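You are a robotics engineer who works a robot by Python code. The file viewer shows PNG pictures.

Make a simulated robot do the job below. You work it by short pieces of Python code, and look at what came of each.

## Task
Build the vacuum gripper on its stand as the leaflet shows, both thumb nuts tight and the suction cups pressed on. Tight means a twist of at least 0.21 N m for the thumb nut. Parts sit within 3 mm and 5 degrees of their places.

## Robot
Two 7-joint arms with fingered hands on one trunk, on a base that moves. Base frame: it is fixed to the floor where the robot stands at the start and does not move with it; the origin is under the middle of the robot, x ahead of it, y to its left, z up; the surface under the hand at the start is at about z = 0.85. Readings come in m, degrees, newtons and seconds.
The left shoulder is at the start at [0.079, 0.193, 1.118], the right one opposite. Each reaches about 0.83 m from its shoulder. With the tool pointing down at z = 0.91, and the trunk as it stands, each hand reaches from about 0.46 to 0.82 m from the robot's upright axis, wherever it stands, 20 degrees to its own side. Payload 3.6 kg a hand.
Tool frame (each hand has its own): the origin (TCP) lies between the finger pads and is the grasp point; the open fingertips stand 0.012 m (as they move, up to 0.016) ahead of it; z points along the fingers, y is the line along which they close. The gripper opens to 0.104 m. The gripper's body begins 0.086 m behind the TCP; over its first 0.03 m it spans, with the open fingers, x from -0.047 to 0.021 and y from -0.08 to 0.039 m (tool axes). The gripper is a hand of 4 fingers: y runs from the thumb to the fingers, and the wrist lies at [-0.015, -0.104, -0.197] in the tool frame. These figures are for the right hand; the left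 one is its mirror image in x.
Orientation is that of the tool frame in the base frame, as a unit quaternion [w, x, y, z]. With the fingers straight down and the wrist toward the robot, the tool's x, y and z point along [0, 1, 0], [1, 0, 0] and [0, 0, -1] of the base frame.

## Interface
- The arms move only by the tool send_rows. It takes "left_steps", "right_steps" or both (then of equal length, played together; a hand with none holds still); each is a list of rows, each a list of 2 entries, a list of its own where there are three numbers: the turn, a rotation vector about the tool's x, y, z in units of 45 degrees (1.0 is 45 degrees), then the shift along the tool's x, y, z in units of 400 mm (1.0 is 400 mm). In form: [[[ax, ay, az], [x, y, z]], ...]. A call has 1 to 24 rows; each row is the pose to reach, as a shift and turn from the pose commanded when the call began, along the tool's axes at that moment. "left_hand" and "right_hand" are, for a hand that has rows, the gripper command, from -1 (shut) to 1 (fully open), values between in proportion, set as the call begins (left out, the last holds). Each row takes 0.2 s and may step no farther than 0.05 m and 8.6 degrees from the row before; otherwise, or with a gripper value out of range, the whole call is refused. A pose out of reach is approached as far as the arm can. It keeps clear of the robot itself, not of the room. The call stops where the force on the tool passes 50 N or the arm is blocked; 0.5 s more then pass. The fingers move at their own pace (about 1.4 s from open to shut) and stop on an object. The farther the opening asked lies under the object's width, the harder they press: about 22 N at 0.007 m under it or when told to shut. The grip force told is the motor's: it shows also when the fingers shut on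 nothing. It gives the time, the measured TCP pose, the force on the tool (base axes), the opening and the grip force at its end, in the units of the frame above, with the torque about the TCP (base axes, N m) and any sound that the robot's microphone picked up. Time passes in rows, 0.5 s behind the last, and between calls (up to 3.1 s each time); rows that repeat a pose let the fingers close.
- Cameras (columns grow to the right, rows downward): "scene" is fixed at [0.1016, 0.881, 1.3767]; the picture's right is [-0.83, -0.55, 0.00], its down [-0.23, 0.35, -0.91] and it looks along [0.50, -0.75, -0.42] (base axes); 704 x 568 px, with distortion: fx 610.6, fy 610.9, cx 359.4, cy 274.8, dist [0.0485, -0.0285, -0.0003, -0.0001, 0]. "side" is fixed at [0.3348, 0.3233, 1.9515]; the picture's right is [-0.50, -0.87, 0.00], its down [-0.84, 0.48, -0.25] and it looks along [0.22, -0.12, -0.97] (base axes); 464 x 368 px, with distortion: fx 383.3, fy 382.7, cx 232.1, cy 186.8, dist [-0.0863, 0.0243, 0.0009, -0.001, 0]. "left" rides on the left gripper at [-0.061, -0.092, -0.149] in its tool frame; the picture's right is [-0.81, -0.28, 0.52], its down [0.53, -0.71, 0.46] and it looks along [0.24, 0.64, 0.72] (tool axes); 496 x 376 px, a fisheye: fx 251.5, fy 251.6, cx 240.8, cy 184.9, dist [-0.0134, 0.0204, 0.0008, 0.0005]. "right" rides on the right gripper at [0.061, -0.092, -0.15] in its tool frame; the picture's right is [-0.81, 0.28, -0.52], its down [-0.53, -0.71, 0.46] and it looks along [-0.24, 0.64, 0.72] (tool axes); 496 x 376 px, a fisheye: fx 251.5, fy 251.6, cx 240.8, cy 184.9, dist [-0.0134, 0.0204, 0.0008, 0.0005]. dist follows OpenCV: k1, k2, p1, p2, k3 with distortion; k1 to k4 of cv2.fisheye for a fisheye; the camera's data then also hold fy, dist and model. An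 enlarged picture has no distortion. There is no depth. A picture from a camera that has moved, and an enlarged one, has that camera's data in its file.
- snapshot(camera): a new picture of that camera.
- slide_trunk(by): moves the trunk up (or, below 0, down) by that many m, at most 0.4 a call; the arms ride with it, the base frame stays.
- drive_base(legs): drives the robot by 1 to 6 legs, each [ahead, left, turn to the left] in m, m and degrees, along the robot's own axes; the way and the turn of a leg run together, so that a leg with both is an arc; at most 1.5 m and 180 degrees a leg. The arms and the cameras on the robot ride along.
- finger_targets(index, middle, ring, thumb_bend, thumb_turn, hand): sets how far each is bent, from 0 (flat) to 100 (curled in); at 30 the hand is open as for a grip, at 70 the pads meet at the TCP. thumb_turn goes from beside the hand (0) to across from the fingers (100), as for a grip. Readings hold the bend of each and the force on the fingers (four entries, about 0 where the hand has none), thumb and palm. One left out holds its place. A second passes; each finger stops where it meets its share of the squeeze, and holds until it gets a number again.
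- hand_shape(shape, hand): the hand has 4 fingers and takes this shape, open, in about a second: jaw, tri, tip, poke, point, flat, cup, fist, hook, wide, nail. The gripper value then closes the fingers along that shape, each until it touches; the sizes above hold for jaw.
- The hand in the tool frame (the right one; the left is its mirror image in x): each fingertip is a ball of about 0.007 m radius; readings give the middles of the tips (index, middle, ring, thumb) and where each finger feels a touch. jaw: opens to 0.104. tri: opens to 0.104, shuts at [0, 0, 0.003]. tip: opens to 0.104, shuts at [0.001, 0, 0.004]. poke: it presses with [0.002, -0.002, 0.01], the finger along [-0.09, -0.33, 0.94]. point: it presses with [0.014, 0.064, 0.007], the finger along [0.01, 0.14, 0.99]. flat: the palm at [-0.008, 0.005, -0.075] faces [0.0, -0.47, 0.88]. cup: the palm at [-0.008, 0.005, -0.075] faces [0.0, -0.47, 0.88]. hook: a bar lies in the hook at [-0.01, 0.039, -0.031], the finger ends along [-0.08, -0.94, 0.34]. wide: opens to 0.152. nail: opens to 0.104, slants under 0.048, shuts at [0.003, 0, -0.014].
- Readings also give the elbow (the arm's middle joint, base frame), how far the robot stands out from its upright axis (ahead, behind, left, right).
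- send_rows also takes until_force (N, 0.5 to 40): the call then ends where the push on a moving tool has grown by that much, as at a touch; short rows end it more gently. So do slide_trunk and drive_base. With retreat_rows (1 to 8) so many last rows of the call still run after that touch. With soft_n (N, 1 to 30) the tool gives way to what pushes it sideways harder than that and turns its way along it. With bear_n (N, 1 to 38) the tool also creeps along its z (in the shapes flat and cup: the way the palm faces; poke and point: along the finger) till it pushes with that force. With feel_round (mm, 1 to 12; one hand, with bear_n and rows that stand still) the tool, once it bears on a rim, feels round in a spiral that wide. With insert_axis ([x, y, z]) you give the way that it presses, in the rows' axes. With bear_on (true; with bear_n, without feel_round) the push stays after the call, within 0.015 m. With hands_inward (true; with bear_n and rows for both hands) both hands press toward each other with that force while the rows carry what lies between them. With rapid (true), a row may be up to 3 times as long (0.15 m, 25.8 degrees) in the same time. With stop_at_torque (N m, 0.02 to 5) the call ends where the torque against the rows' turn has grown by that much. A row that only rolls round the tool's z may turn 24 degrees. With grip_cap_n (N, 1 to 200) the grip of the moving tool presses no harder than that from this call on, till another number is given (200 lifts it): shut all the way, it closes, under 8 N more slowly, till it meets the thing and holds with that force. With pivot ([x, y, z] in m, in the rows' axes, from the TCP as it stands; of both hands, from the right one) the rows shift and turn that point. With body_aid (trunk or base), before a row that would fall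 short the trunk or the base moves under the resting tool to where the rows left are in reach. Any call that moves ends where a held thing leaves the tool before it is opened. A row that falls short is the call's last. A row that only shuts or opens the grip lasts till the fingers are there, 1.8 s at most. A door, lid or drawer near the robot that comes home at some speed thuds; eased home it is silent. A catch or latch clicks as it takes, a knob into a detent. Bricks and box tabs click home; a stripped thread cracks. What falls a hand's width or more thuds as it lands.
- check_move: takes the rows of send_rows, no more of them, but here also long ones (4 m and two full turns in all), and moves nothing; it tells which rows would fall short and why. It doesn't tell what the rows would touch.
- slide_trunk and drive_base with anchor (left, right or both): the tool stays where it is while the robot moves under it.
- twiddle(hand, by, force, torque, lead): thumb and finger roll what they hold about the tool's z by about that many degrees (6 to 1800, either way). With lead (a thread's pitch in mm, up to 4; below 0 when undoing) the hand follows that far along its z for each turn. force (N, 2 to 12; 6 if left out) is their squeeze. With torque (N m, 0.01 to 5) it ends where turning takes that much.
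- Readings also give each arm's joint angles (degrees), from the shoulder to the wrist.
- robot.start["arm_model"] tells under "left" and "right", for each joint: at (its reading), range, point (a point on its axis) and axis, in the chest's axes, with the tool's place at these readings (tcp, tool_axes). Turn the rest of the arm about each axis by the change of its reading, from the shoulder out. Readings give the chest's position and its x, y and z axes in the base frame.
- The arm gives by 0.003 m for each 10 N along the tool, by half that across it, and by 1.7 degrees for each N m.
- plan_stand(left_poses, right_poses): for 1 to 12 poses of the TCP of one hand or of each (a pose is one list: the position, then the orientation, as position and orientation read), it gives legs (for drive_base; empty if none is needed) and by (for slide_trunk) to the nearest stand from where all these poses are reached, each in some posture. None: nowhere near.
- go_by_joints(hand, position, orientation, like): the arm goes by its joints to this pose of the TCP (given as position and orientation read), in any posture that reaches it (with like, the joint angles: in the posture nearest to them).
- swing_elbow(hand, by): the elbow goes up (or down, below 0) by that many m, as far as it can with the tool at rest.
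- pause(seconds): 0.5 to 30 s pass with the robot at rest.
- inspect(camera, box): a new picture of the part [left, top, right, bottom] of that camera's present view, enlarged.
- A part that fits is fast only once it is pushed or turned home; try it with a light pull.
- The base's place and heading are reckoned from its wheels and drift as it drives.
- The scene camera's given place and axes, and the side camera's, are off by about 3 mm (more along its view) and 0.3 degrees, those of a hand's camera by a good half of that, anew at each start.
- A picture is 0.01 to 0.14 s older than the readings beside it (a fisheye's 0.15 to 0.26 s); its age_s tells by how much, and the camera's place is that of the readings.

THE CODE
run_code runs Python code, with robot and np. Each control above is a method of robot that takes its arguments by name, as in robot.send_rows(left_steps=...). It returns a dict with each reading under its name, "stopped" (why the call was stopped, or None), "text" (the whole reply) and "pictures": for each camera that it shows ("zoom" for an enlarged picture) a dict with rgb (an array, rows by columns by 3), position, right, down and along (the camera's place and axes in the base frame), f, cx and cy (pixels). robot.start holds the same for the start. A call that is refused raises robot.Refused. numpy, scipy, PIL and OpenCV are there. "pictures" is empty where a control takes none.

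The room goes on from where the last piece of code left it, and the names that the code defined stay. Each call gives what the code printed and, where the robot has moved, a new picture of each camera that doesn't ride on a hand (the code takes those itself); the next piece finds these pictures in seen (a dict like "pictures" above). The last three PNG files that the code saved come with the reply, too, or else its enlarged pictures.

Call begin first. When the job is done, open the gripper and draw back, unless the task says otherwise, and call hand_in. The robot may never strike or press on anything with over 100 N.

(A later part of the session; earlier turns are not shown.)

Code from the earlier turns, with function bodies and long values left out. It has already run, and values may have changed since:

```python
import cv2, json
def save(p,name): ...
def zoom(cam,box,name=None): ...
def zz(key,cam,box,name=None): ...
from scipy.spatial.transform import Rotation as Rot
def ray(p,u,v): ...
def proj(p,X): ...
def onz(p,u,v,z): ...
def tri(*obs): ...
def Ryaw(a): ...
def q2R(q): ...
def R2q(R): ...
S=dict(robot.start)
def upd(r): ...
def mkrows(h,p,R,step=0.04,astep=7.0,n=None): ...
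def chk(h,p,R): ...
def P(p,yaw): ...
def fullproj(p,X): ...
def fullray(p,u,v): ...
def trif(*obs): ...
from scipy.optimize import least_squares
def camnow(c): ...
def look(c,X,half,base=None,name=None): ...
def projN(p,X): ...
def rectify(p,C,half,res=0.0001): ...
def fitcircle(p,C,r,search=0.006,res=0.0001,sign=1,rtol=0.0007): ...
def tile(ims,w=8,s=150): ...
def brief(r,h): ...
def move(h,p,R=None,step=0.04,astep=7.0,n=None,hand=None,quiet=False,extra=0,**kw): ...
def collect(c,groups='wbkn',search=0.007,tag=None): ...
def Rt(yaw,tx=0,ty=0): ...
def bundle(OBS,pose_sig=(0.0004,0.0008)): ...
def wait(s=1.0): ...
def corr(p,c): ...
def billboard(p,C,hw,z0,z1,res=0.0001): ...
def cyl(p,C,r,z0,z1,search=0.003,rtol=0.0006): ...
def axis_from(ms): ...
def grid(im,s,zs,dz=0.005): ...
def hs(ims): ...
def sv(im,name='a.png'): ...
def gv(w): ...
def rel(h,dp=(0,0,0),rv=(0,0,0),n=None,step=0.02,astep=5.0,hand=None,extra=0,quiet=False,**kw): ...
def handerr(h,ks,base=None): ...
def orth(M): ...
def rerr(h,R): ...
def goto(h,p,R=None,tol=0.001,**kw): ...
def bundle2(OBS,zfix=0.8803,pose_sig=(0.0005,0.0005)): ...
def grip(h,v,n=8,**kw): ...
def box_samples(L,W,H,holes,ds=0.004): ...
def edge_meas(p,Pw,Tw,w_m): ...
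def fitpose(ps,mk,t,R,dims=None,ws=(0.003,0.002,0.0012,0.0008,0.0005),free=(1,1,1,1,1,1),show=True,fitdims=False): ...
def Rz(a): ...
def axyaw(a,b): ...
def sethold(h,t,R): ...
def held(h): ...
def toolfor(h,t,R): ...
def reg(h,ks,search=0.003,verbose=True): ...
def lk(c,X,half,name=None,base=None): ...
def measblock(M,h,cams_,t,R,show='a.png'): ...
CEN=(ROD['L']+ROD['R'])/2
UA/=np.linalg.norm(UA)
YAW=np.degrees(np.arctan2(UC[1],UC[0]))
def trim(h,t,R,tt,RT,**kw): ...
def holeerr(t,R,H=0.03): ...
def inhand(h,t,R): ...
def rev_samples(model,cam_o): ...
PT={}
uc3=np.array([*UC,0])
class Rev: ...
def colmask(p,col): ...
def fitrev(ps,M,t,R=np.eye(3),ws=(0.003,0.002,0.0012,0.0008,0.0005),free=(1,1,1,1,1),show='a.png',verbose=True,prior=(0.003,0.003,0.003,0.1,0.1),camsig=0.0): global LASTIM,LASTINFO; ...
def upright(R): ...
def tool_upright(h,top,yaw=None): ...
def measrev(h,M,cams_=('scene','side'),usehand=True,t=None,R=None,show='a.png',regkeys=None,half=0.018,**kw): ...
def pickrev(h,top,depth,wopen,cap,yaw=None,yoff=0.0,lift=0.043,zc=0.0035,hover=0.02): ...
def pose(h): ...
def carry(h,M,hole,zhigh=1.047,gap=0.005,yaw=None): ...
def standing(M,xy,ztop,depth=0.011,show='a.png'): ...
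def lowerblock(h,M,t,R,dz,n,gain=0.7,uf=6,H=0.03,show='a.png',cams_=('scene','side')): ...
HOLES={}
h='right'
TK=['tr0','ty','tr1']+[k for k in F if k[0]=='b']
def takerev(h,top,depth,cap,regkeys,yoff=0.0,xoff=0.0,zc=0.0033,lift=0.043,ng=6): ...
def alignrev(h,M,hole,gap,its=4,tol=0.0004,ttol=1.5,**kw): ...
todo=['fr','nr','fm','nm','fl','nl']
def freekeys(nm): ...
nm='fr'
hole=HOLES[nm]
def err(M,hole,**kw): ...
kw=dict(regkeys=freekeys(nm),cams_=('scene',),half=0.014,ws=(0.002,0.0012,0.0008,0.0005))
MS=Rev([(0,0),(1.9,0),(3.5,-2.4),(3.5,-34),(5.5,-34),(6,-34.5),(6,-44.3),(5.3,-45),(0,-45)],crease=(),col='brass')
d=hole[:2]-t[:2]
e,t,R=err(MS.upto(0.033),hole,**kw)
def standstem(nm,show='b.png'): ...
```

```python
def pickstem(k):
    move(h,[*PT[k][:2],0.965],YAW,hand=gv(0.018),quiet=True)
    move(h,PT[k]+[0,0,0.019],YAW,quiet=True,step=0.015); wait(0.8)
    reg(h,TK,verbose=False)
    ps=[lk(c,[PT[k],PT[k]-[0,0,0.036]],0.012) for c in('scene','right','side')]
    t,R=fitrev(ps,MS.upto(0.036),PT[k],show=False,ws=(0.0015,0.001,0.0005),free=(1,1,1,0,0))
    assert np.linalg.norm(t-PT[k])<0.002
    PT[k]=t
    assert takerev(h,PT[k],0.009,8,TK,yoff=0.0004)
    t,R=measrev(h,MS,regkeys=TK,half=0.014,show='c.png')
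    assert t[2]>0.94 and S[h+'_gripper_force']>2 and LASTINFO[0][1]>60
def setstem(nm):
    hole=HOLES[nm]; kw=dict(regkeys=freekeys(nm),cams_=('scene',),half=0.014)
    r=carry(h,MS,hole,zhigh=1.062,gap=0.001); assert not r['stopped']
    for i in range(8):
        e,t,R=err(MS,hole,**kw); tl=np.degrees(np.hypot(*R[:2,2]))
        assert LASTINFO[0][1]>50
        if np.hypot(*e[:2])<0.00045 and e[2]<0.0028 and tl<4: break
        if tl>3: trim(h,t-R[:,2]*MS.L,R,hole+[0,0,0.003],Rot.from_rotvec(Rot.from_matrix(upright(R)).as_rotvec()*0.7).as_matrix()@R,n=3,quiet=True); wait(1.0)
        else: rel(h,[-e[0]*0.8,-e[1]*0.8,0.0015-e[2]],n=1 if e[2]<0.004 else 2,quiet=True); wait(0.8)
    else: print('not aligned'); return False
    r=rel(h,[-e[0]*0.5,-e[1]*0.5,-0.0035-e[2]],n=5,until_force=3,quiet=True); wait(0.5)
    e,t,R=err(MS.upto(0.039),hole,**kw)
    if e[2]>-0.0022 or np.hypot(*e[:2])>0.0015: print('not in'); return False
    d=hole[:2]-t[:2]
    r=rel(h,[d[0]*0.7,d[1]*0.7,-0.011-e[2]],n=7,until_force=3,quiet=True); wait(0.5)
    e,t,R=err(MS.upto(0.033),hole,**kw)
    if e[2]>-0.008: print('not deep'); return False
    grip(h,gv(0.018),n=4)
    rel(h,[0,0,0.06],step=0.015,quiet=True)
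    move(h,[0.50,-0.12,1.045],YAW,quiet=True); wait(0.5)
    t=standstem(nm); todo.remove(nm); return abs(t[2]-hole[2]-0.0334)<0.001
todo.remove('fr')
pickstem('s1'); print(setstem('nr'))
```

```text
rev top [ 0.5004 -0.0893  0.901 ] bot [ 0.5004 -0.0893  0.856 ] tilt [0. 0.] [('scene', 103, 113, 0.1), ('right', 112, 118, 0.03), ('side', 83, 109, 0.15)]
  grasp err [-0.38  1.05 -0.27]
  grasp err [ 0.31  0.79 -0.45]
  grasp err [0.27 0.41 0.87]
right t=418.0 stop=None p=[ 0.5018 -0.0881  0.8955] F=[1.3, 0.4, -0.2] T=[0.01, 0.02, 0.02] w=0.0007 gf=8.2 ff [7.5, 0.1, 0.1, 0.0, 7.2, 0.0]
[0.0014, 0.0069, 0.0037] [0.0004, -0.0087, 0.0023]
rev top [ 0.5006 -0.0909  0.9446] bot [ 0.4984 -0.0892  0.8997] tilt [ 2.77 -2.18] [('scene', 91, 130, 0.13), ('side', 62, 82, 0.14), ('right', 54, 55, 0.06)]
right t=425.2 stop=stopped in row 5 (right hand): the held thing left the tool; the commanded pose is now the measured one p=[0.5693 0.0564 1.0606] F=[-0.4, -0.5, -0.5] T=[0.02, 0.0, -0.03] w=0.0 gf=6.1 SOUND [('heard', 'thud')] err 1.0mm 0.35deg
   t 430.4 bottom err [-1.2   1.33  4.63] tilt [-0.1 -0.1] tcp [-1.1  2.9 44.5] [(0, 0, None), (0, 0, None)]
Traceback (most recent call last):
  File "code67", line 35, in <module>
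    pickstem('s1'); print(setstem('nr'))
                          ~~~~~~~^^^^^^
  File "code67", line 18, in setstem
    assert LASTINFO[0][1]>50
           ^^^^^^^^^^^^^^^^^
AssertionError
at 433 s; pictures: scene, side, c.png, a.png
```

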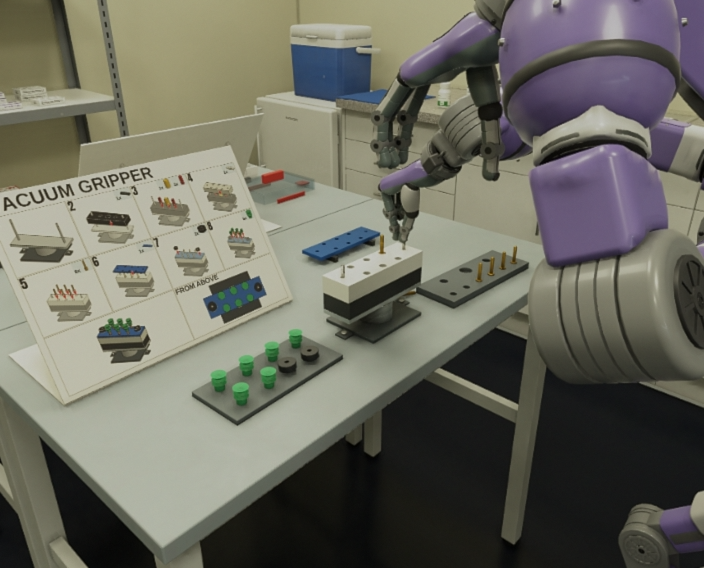

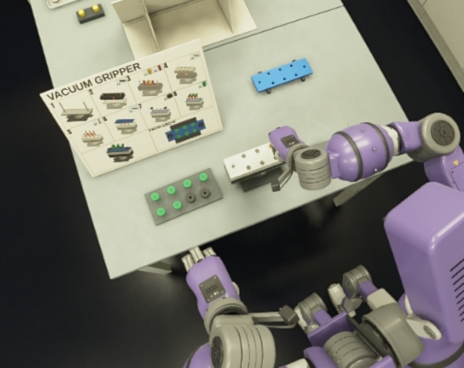

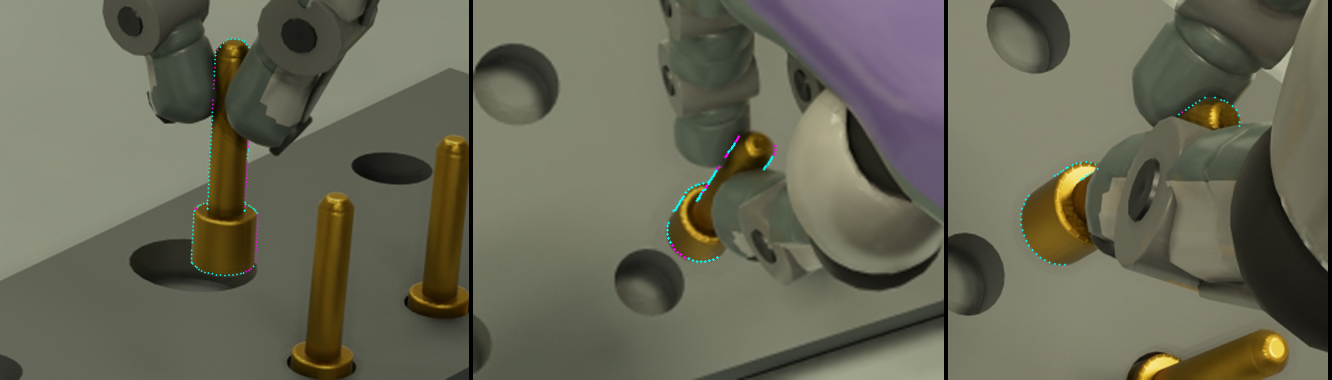

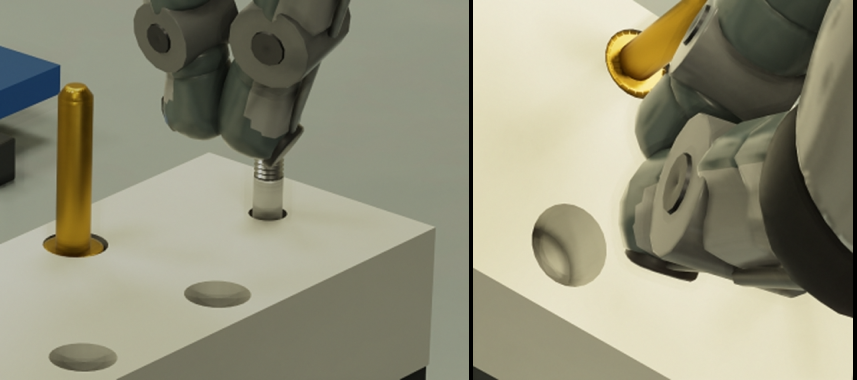

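```python
rel(h,[0,0,0.06],step=0.02,quiet=True)
move(h,[0.55,-0.25,1.10],YAW,quiet=True); wait(1)
a=zoom('scene',[330,240,480,360]); b=zoom('side',[215,110,385,230]); 
sv(hs([a['rgb'],cv2.resize(b['rgb'],None,fx=1.5,fy=1.5)])); save(camnow('right'),'b.png')
```

```text
right t=438.1 stop=None p=[ 0.5533 -0.2491  1.1022] F=[-0.4, 0.1, 0.2] T=[0.01, 0.04, 0.0] w=0.0 gf=8.1 err 3.8mm 0.04deg
at 441 s; pictures: scene, side, a.png, b.png
```

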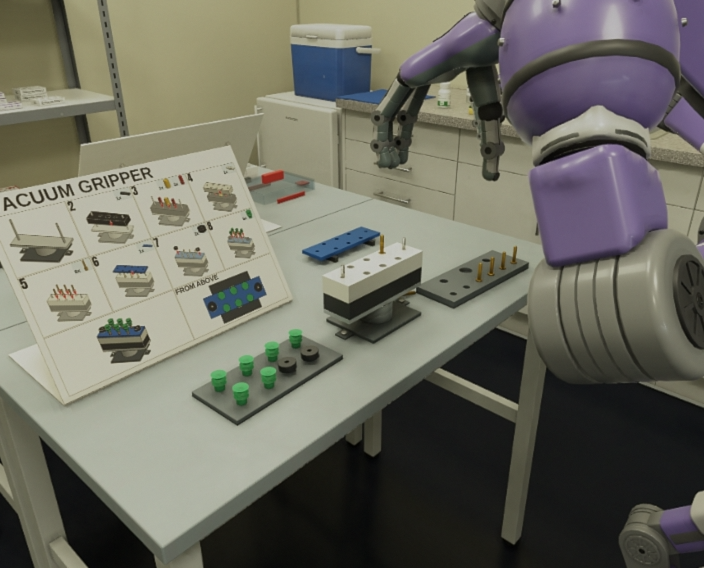

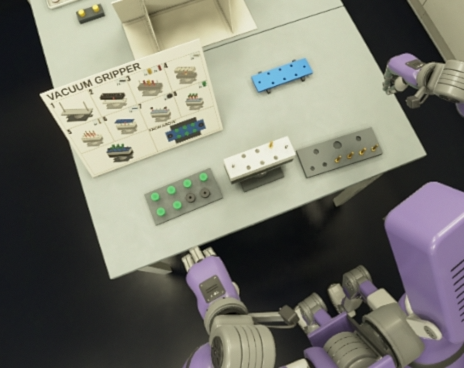

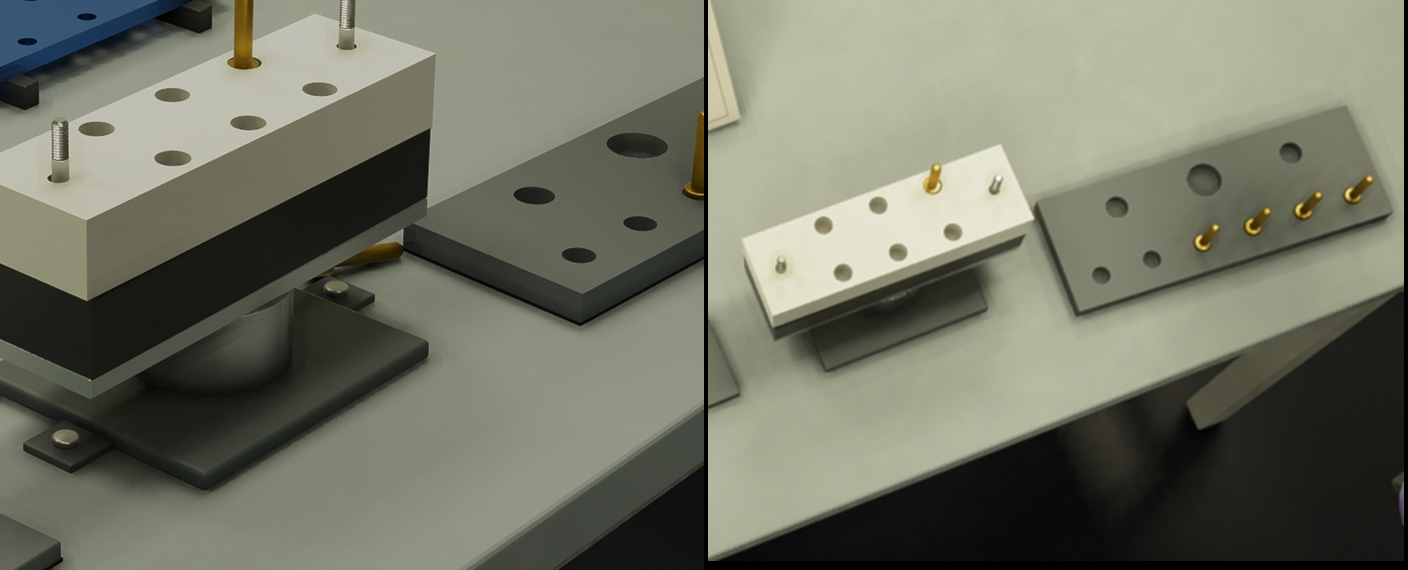

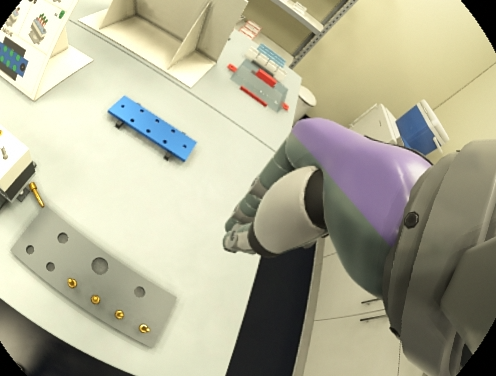

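```python
reg(h,TK)
c=np.array([0.575,-0.005,0.855])
pr=lk('right',[c],0.06); psn=lk('scene',[c],0.045)
im,n=rectify(pr,[0.575,-0.005,0.855],0.07,0.0002)
for x in np.arange(0.51,0.645,0.01):
    y=int(n-(x-0.575)/0.0002); cv2.line(im,(0,y),(10,y),(255,0,0),1); cv2.putText(im,'%.0f'%(x*1000),(12,y+4),0,0.4,(255,0,0),1)
for yy in np.arange(-0.07,0.065,0.01):
    x=int(n-(yy+0.005)/0.0002); cv2.line(im,(x,0),(x,10),(255,0,0),1); cv2.putText(im,'%.0f'%(yy*1000),(x-10,22),0,0.4,(255,0,0),1)
sv(hs([im,pr['rgb']])); sv(psn['rgb'],'b.png')
```

```text
reg right [-1.    1.96 -0.77] 8 res [0.03, 0.08, 0.03, 0.01, 0.04, 0.08, 0.03, 0.03]
at 441 s; pictures: a.png, b.png
```

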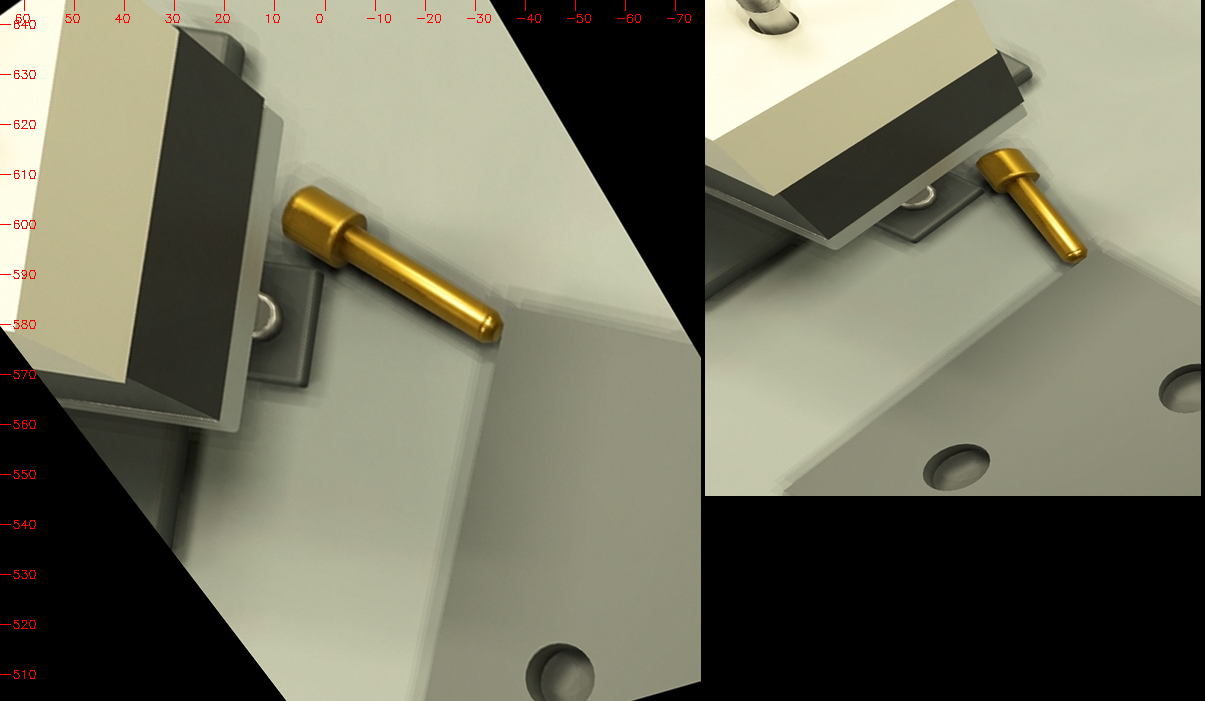

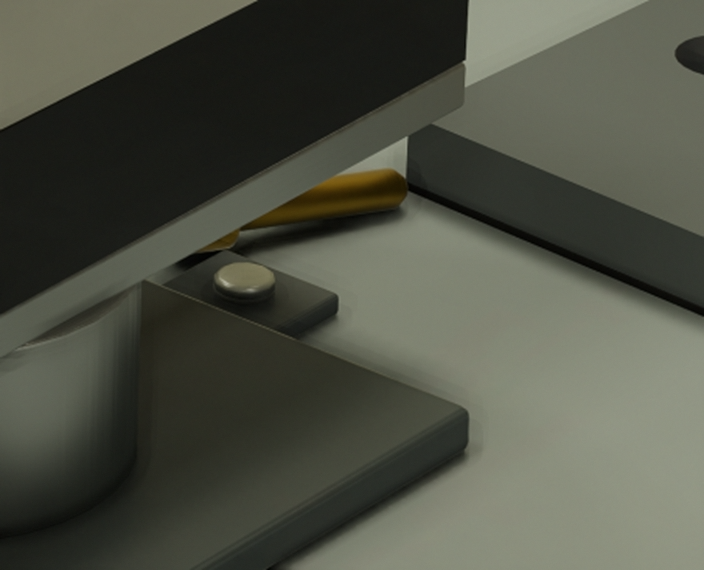

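```python
def fitrev(ps,M,t,R=np.eye(3),ws=(0.003,0.002,0.0012,0.0008,0.0005),free=(1,1,1,1,1),show='a.png',verbose=True,prior=(0.003,0.003,0.003,0.1,0.1)):
    t=np.array(t,float); R=R.copy(); fr=np.array(free,float); tot=np.zeros(5); pr=np.array(prior); ps=[p for p in ps if p is not None]
    for w in ws:
      for rep in range(2):
        ms=[]
        for p in ps:
            P_,T_=M.samples(R.T@(p['position']-t)); q,n,ok,sc=edge_meas(p,P_@R.T+t,T_@R.T,w)
            if M.col:
                m=colmask(p,M.col); ok&=m[np.clip(q[:,1].round().astype(int),0,m.shape[0]-1),np.clip(q[:,0].round().astype(int),0,m.shape[1]-1)]>0
            ms.append((p,P_[ok],q[ok],n[ok],sc[ok]))
        def res(a):
            a=a*fr; Rn=R@Rot.from_rotvec([a[3],a[4],0]).as_matrix(); out=[]
            for p,P_,q,n,sc in ms:
                u,v=projN(p,P_@Rn.T+t+a[:3]); out.append(((u-q[:,0])*n[:,0]+(v-q[:,1])*n[:,1])/sc*1000)
            return np.concatenate(out+[0.2*(tot+a)/pr])
        s=least_squares(res,np.zeros(5),loss='cauchy',f_scale=w*1000/4,x_scale=[.001,.001,.001,.03,.03])
        a=s.x*fr; e=res(s.x); tot=tot+a; t=t+a[:3]; R=R@Rot.from_rotvec([a[3],a[4],0]).as_matrix()
    i0=0; ims=[]; info=[]
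    for p,P_,q,n,sc in ms:
        ee=e[i0:i0+len(P_)]; i0+=len(P_); info.append((p['cam'],int((abs(ee)<0.2).sum()),len(ee),round(float(np.median(abs(ee))),2) if len(ee) else None))
        im=p['rgb'].copy(); u,v=projN(p,P_@R.T+t)
        for a,b,c in zip(u,v,ee): cv2.circle(im,(int(round(a)),int(round(b))),1,(0,255,255) if abs(c)<0.2 else (255,0,255),-1)
        ims.append(cv2.resize(im,None,fx=380/im.shape[0],fy=380/im.shape[0],interpolation=cv2.INTER_AREA))
    global LASTIM,LASTINFO; LASTIM=hs(ims); LASTINFO=info
    if show: sv(LASTIM,show)
    if verbose: print('rev top',t,'bot',t-R[:,2]*M.L,'axis',R[:,2],info)
    return t,R
def Raxis(a):
    a=np.array(a,float)/np.linalg.norm(a); ax=np.cross([0,0,1.],a); s=np.linalg.norm(ax)
    return Rot.from_rotvec(ax/max(s,1e-9)*np.arctan2(s,a[2])).as_matrix()
t=np.array([0.5785,-0.0345,0.8537]); R=Raxis([-0.024,-0.039,-0.003])
ps=[lk(c,[t,t-R[:,2]*0.045],0.015) for c in('right','scene')]
tS,RS=fitrev(ps,MS,t,R)
MT=box_samples(0.24,0.09,0.0125,[(0,0,0.01295),(0.07,0,0.00845),(-0.07,0,0.00845)])
pr=lk('right',[[0.583,-0.04,0.8645]],0.03); ps_=lk('side',[[0.583,-0.04,0.8645]],0.03)
ims=[]
for p in(pr,ps_):
    im,n=rectify(p,[0.583,-0.04,0.8645],0.02,0.0001); cv2.drawMarker(im,(n,n),(255,0,0),cv2.MARKER_CROSS,20); ims.append(im)
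sv(hs(ims),'b.png')
```

```text
rev top [ 0.5788 -0.0343  0.8538] bot [0.602  0.0041 0.8574] axis [-0.5149 -0.8536 -0.0794] [('right', 137, 156, 0.07), ('scene', 68, 76, 0.08)]
at 441 s; pictures: a.png, b.png
```

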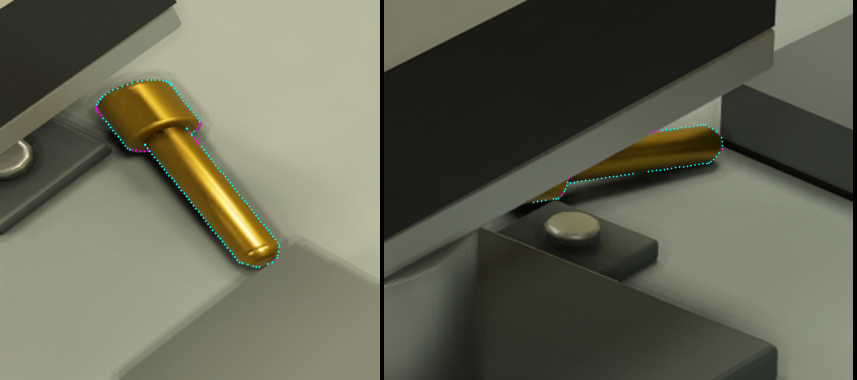

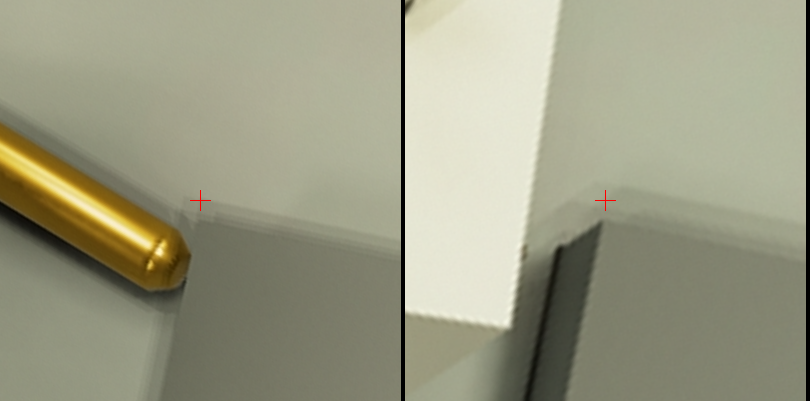

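```python
pp=tS-RS[:,2]*0.015; print(pp)
Rl=Rt(-22,0,28)
G=np.array([pp[0],pp[1],0.8595])-Rl[:,2]*0.0035
print(chk(h,G,Rl))
move(h,G-Rl[:,2]*0.13,Rl,hand=gv(0.018),grip_cap_n=3)
goto(h,G-Rl[:,2]*0.06,Rl)
r=move(h,G-Rl[:,2]*0.025,Rl,step=0.004,until_force=3); wait(0.8)
reg(h,TK); print(pose(h)[0]-(G-Rl[:,2]*0.025))
sv(hs([lk('right',[pp,pp+[0,0,0.05]],0.06)['rgb'],lk('scene',[pp+[0,0,0.05]],0.08)['rgb']])); lk('side',[pp+[0,0,0.05]],0.08,'b.png')
```

```text
[ 0.5865 -0.0215  0.855 ]
every row is in reach
right fingertips at the last pose, as now bent (base frame): [[0.591, -0.023, 0.859], [0.571, -0.052, 0.903], [0.562, -0.069, 0.902], [0.58, -0.023, 0.858]]
right t=442.8 stop=None p=[ 0.5631 -0.0799  0.9774] F=[-0.2, -0.5, -0.7] T=[0.01, 0.02, 0.04] w=0.017 gf=0.2 err 1.2mm 0.37deg
right t=445.8 stop=None p=[ 0.5755 -0.0489  0.9151] F=[-0.4, 0.5, 0.3] T=[-0.04, -0.02, -0.03] w=0.017 gf=0.1 SOUND [('heard', 'thud')] perr [ 0.   0.1 -0.5] rerr [ 0.21 -0.22 -0.37]
right t=448.0 stop=None p=[ 0.5809 -0.0346  0.8852] F=[-0.9, 1.0, 0.1] T=[-0.02, 0.0, -0.02] w=0.017 gf=0.1 err 1.1mm 0.19deg
reg right [ 0.49  1.08 -1.01] 9 res [0.02, 0.03, 0.02, 0.02, 0.05, 0.02, 0.01, 0.01, 0.08]
[-0.0003  0.0005  0.0001]
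at 449 s; pictures: scene, side, a.png, b.png
```

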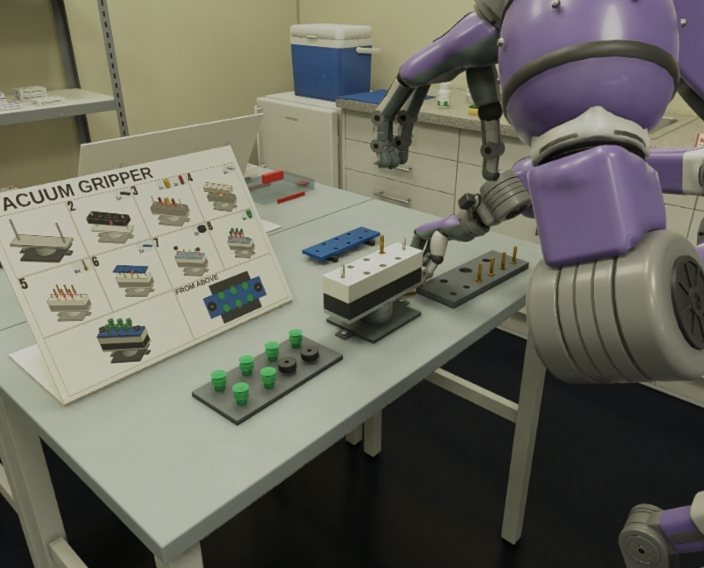

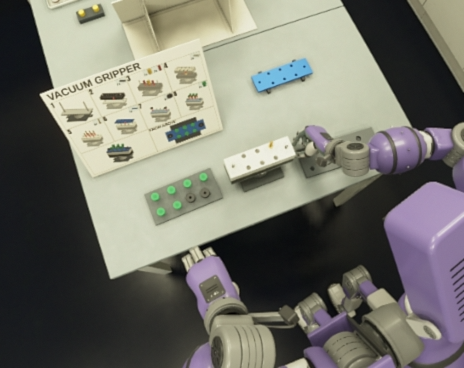

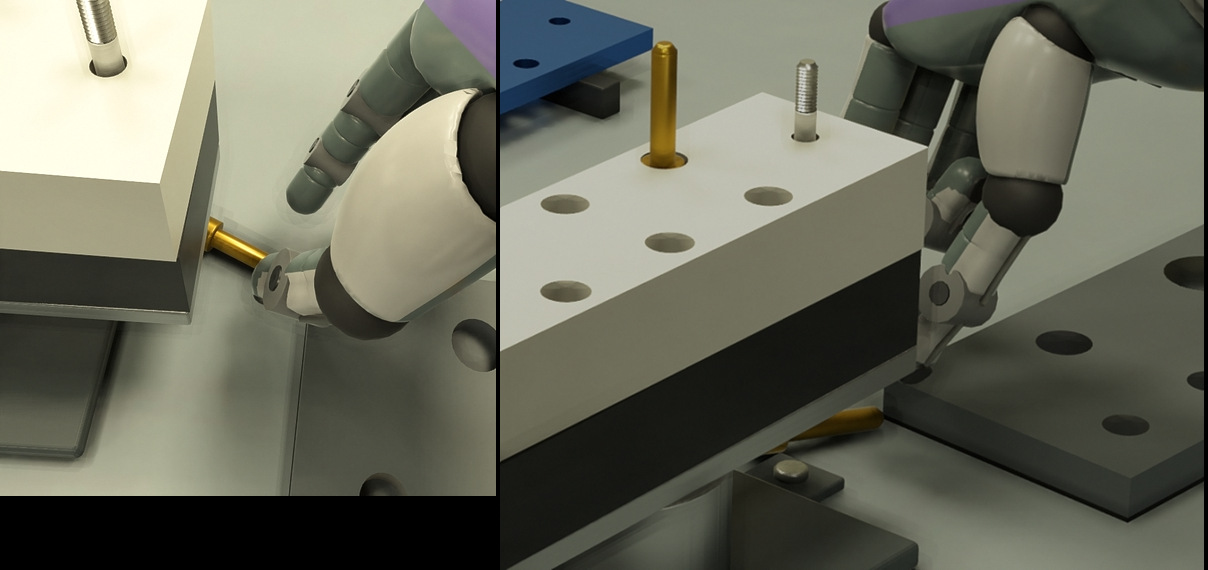

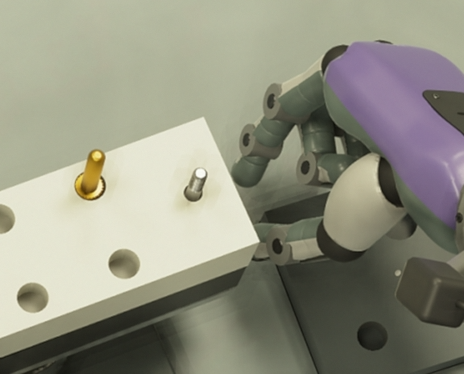

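```python
def upd(r):
    S.pop('heard',None)
    for k,v in r.items():
        if k!='pictures': S[k]=v
    if 'heard' in r: print('HEARD',r['heard'],r['t'])
    return r
r=rel(h,Rl[:,2]*0.021+[0.0003,-0.0005,0],n=10,until_force=3)
if not r['stopped']:
    r=rel(h,[0,0,-0.006],n=10,until_force=2)
wait(0.7); reg(h,TK); print(pose(h)[0]-G,S['right_finger forces'],{k:v for k,v in S.items() if 'touch' in k})
sv(hs([lk('right',[pp,pp+[0,0,0.02]],0.04)['rgb'],lk('scene',[pp+[0,0,0.01]],0.04)['rgb']]))
```

```text
right t=451.1 stop=None p=[ 0.5856 -0.0241  0.8667] F=[0.6, 0.6, -0.6] T=[0.01, -0.02, -0.04] w=0.017 gf=0.1
right t=453.6 stop=stopped in row 10 (right hand): the force on the tool changed by as much as was asked; the commanded pose now lies on the row's line, as far along as the tool got p=[ 0.5841 -0.0241  0.8632] F=[0.1, 0.5, 0.9] T=[0.0, 0.02, 0.01] w=0.0174 gf=0.1
reg right [-0.26 -0.84  0.15] 9 res [0.03, 0.06, 0.04, 0.05, 0.11, 0.01, 0.01, 0.02, 0.25]
[-0.0014 -0.002   0.0003] [0.1, 0.0, 0.1, 0.0, 0.8, 0.1] {'left_touch': [[-0.0065, 0.0285, 0.0038], [0.0108, 0.028, 0.0039], [0.0269, 0.0275, -0.0003], [0.0007, -0.029, 0.0033]], 'right_touch': [None, None, None, [-0.0052, -0.0189, 0.0124]]}
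at 454 s; pictures: scene, side, a.png
```

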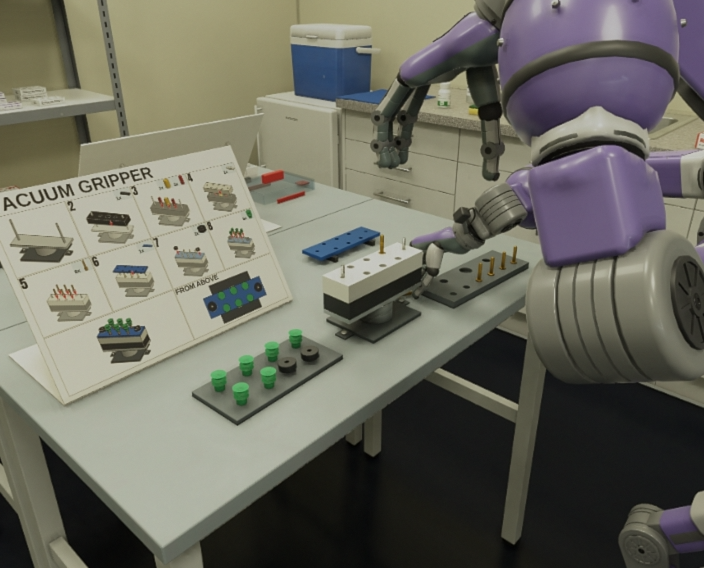

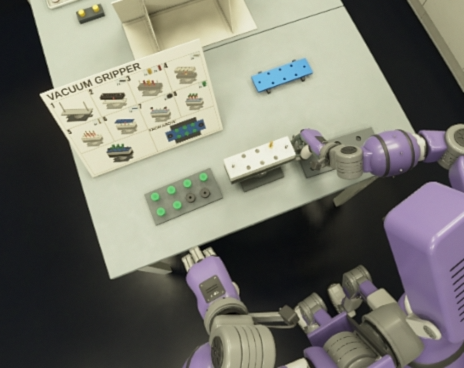

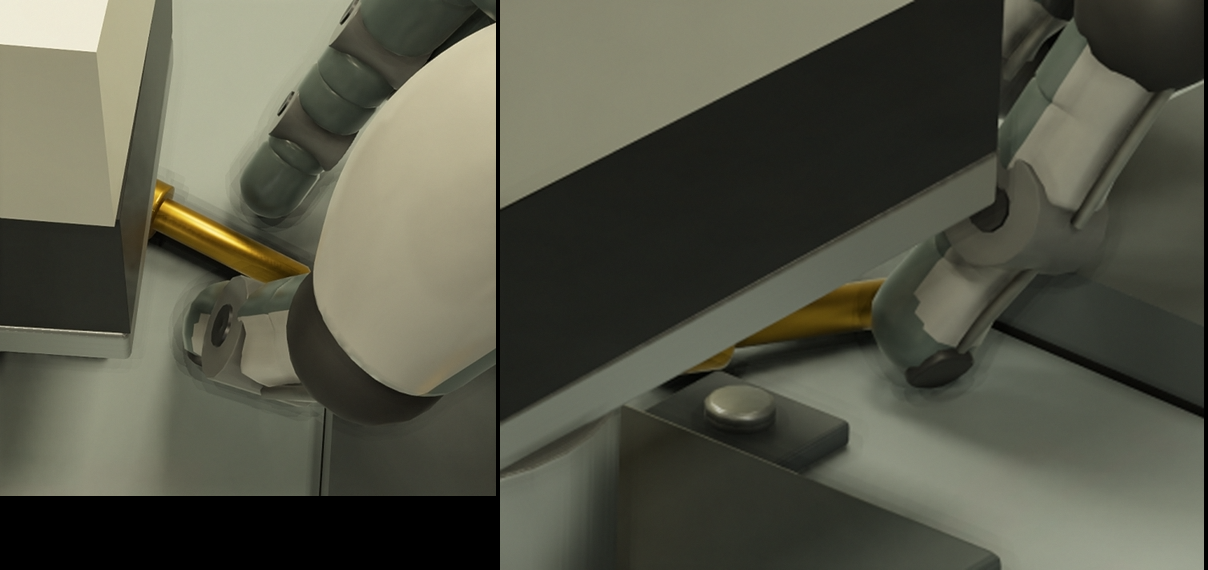

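```python
rel(h,[0.001,0.0022,0.0005],n=2,quiet=True)
grip(h,gv(0.004),n=6,grip_cap_n=2); print(S['right_fingertips'],S.get('right_touch'))
r=rel(h,[0.02,0.0,0],n=10,until_force=4); wait(0.6); print(S['right_finger forces'],S.get('right_touch'))
pp2=pp+[0.02,0,0]
sv(hs([lk('right',[pp2,pp2+[0,0,0.02]],0.04)['rgb'],lk('side',[pp2+[0,0,0.01]],0.05)['rgb']]))
```

```text
right t=457.1 stop=None p=[ 0.5859 -0.0216  0.8627] F=[0.0, -0.7, 0.6] T=[0.0, 0.0, 0.0] w=0.0038 gf=1.0 ff [0.8, 0.1, 0.0, 0.1, 0.7, 0.0]
[[0.001, 0.007, 0.0043], [-0.0092, -0.0035, -0.0509], [-0.0251, -0.0066, -0.0593], [0.0007, -0.0083, 0.0023]] [[-0.0005, 0.003, 0.007], None, None, [-0.0027, -0.003, 0.006]]
right t=459.3 stop=stopped in row 9 (right hand): the held thing left the tool; the commanded pose is now the measured one p=[ 0.5988 -0.0216  0.8647] F=[0.1, 0.5, 0.0] T=[0.0, 0.0, -0.03] w=0.0058 gf=0.1
[0.0, 0.0, 0.1, 0.1, 0.0, 0.0] [[-0.0005, 0.003, 0.007], None, None, [-0.0027, -0.003, 0.006]]
at 460 s; pictures: scene, side, a.png
```

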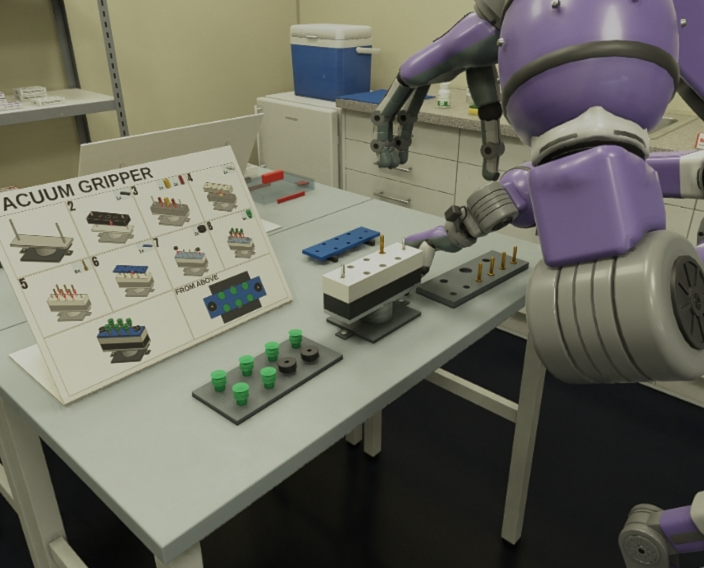

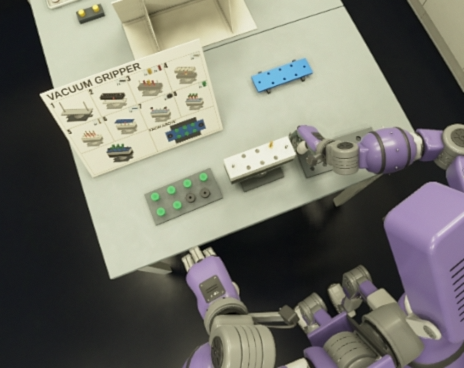

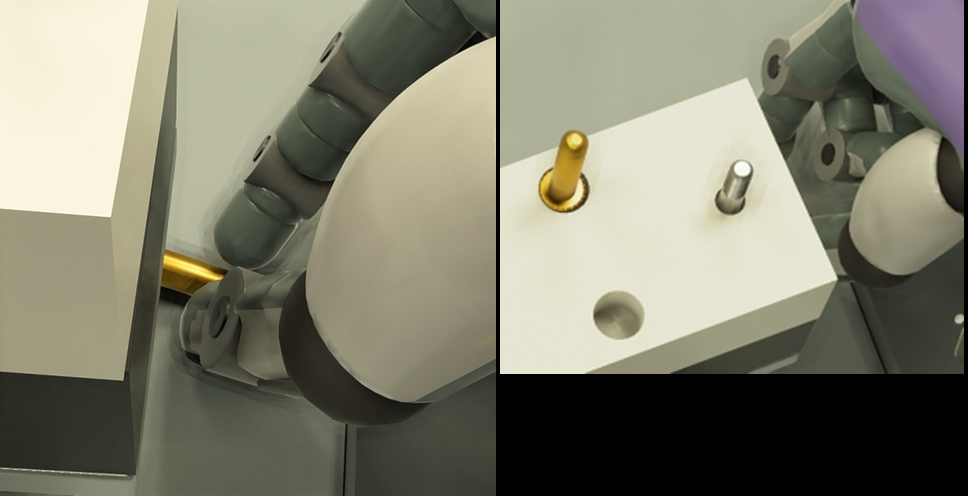

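```python
def upd(r):
    for k in('heard','left_touch','right_touch'): S.pop(k,None)
    for k,v in r.items():
        if k!='pictures': S[k]=v
    if 'heard' in r: print('HEARD',r['heard'],r['t'])
    return r
grip(h,gv(0.018),n=3)
rel(h,-Rl[:,2]*0.07,step=0.015,quiet=True); wait(1); reg(h,TK)
def topview(p,c,half=0.05,res=0.0002):
    im,n=rectify(p,c,half,res)
    for x in np.arange(np.ceil((c[0]-half)*100)/100,c[0]+half,0.01):
        y=int(n-(x-c[0])/res); cv2.line(im,(0,y),(10,y),(255,0,0),1); cv2.putText(im,'%.0f'%(x*1000),(12,y+4),0,0.4,(255,0,0),1)
    for yy in np.arange(np.ceil((c[1]-half)*100)/100,c[1]+half,0.01):
        x=int(n-(yy-c[1])/res); cv2.line(im,(x,0),(x,10),(255,0,0),1); cv2.putText(im,'%.0f'%(yy*1000),(x-10,22),0,0.4,(255,0,0),1)
    return im
c=np.array([0.6,-0.02,0.855]); pr=lk('right',[c],0.05)
sv(hs([topview(pr,c),pr['rgb']]))
```

```text
right t=460.8 stop=None p=[ 0.5989 -0.0217  0.8646] F=[-0.4, 0.5, -0.4] T=[-0.03, 0.02, -0.01] w=0.0193 gf=0.1 ff [0.0, 0.0, 0.0, 0.1, 0.0, 0.0]
reg right [0.2  0.15 0.3 ] 8 res [0.06, 0.04, 0.03, 0.12, 0.03, 0.02, 0.11, 0.03]
at 463 s; pictures: scene, side, a.png
```

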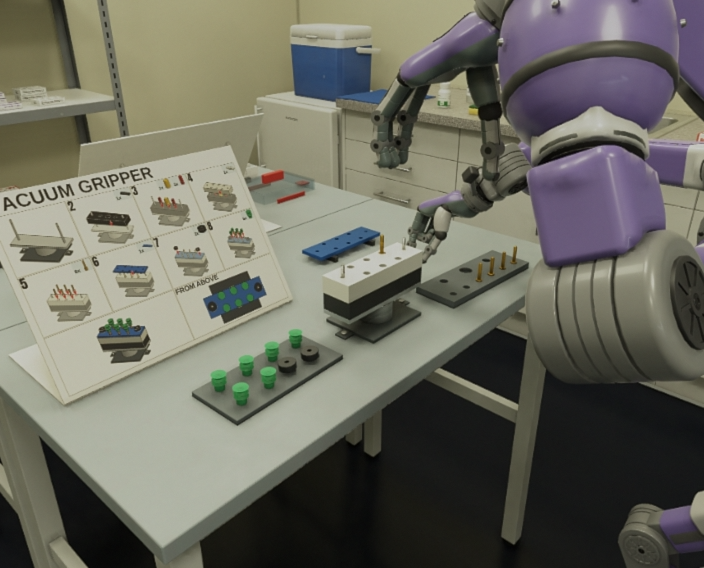

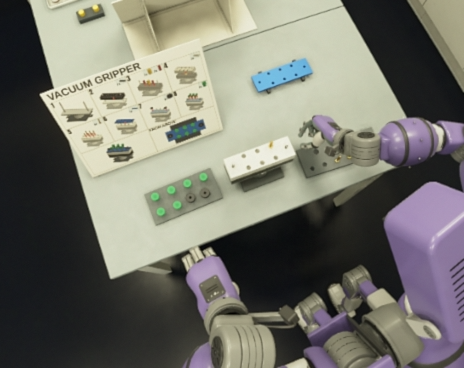

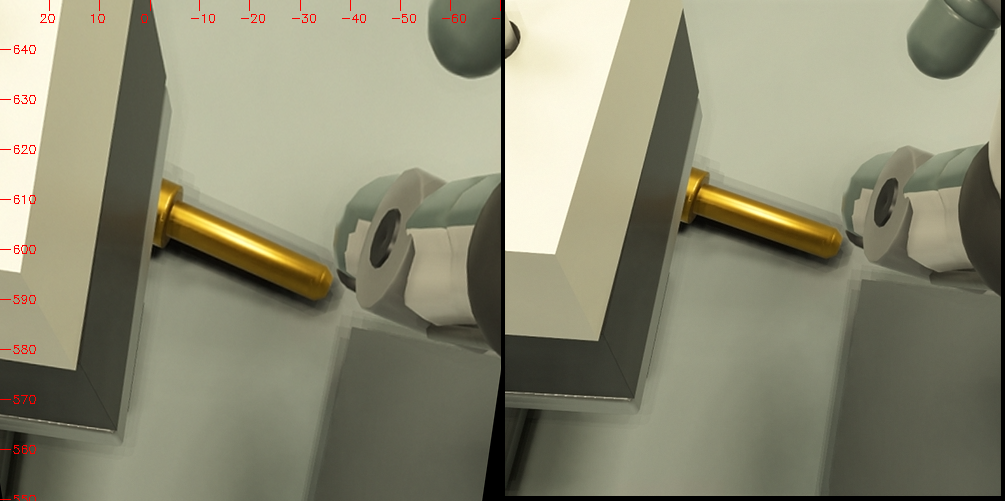

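```python
def fitlying(t,axis,cams_=('right','side'),show='a.png'):
    R=Raxis(axis); ps=[lk(c,[t,t-R[:,2]*0.045],0.02) for c in cams_]
    return fitrev(ps,MS,t,R,show=show,prior=(0.003,0.003,0.0003,0.1,0.1))
tS,RS=fitlying(np.array([0.592,-0.036,0.8538]),[-0.015,-0.032,-0.003],('right',),show=False)
pp=tS-RS[:,2]*0.0185; print(pp,(pp[:2]-CEN)@UA)
Rl=Rt(-16,0,28); G=np.array([pp[0],pp[1],0.8595])-Rl[:,2]*0.0035
goto(h,G-Rl[:,2]*0.025,Rl,step=0.015); reg(h,TK)
d=G-pose(h)[0]
r=rel(h,d+[0,0,0.003],n=10,until_force=3)
if not r['stopped']: r=rel(h,[0,0,-0.005],n=8,until_force=2)
wait(0.6); print(S.get('right_touch'),S['right_finger forces'])
rel(h,[0,0,0.0003],n=1,quiet=True)
r=rel(h,uc3*0.03+[0,0,-0.0005],n=15,until_force=4); wait(0.8); reg(h,TK); print(pose(h)[0],S.get('right_touch'))
c=np.array([0.625,-0.02,0.855]); pr=lk('right',[c],0.05); sv(hs([pr['rgb'],topview(lk('side',[c],0.06),c)]))
```

```text
rev top [ 0.5953 -0.0358  0.8487] bot [0.6114 0.0059 0.8542] axis [-0.3579 -0.9256 -0.1229] [('right', 111, 112, 0.0)]
[ 0.602  -0.0186  0.8509] -0.10555169664332872
right t=466.8 stop=None p=[ 0.5979 -0.0308  0.8837] F=[0.1, 0.4, 0.3] T=[0.03, 0.02, 0.0] w=0.0193 gf=0.1 perr [-0.2  0.4 -0.9] rerr [-0.01 -0.16  0.27]
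reg right [-0.42 -0.95  0.45] 9 res [0.01, 0.16, 0.03, 0.09, 0.17, 0.02, 0.0, 0.07, 0.48]
right t=469.1 stop=None p=[ 0.6014 -0.0189  0.8652] F=[-0.7, 1.1, -0.3] T=[0.01, 0.0, 0.02] w=0.0193 gf=0.1
right t=471.6 stop=stopped in row 8 (right hand): the force on the tool changed by as much as was asked; the commanded pose now lies on the row's line, as far along as the tool got p=[ 0.6027 -0.0202  0.8625] F=[-0.3, -0.7, 0.5] T=[0.01, 0.02, -0.01] w=0.0195 gf=0.0
None [0.1, 0.0, 0.1, 0.1, 0.3, 0.0]
right t=476.1 stop=None p=[ 0.6334 -0.0246  0.8634] F=[0.3, -0.3, -0.2] T=[-0.04, 0.04, 0.02] w=0.0195 gf=0.0
reg right [0.45 0.39 0.91] 9 res [0.03, 0.03, 0.01, 0.03, 0.03, 0.02, 0.01, 0.03, 0.02]
[ 0.633  -0.0238  0.8629] None
at 477 s; pictures: scene, side, a.png
```

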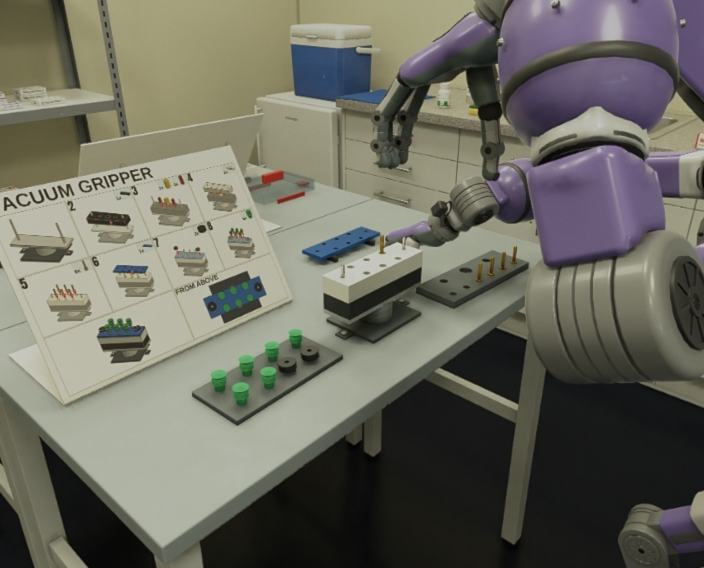

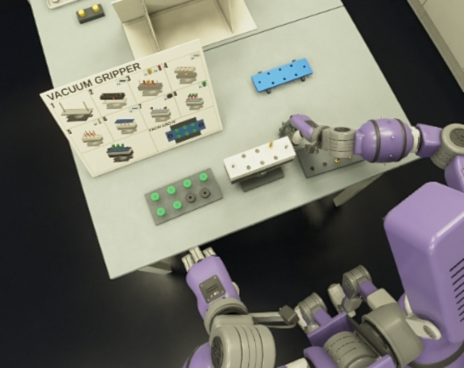

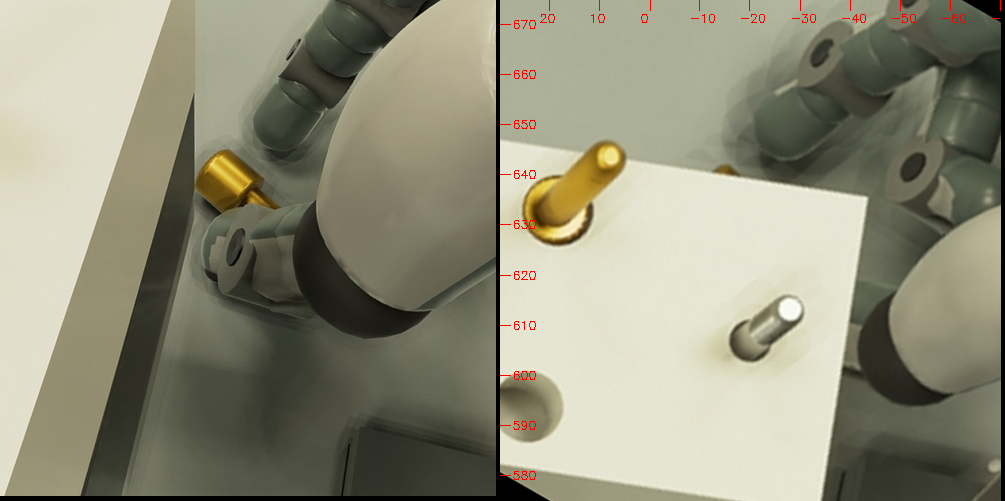

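```python
r=rel(h,[0.036,-0.027,-0.0002],n=20,until_force=4); wait(0.8); print(S.get('right_touch'))
rel(h,-Rl[:,2]*0.07,step=0.012,quiet=True); wait(1.5); reg(h,TK)
c=np.array([0.66,-0.05,0.855]); pr=lk('right',[c],0.06); sv(hs([topview(pr,c),topview(lk('side',[c],0.06),c)]))
```

```text
right t=481.5 stop=None p=[ 0.6687 -0.0519  0.863 ] F=[0.3, -0.7, 1.6] T=[0.0, 0.02, -0.03] w=0.0192 gf=0.1
[None, None, None, [-0.0048, -0.0185, 0.0112]]
reg right [-0.78 -0.49 -0.77] 4 res [0.05, 0.01, 0.04, 0.03]
at 485 s; pictures: scene, side, a.png
```

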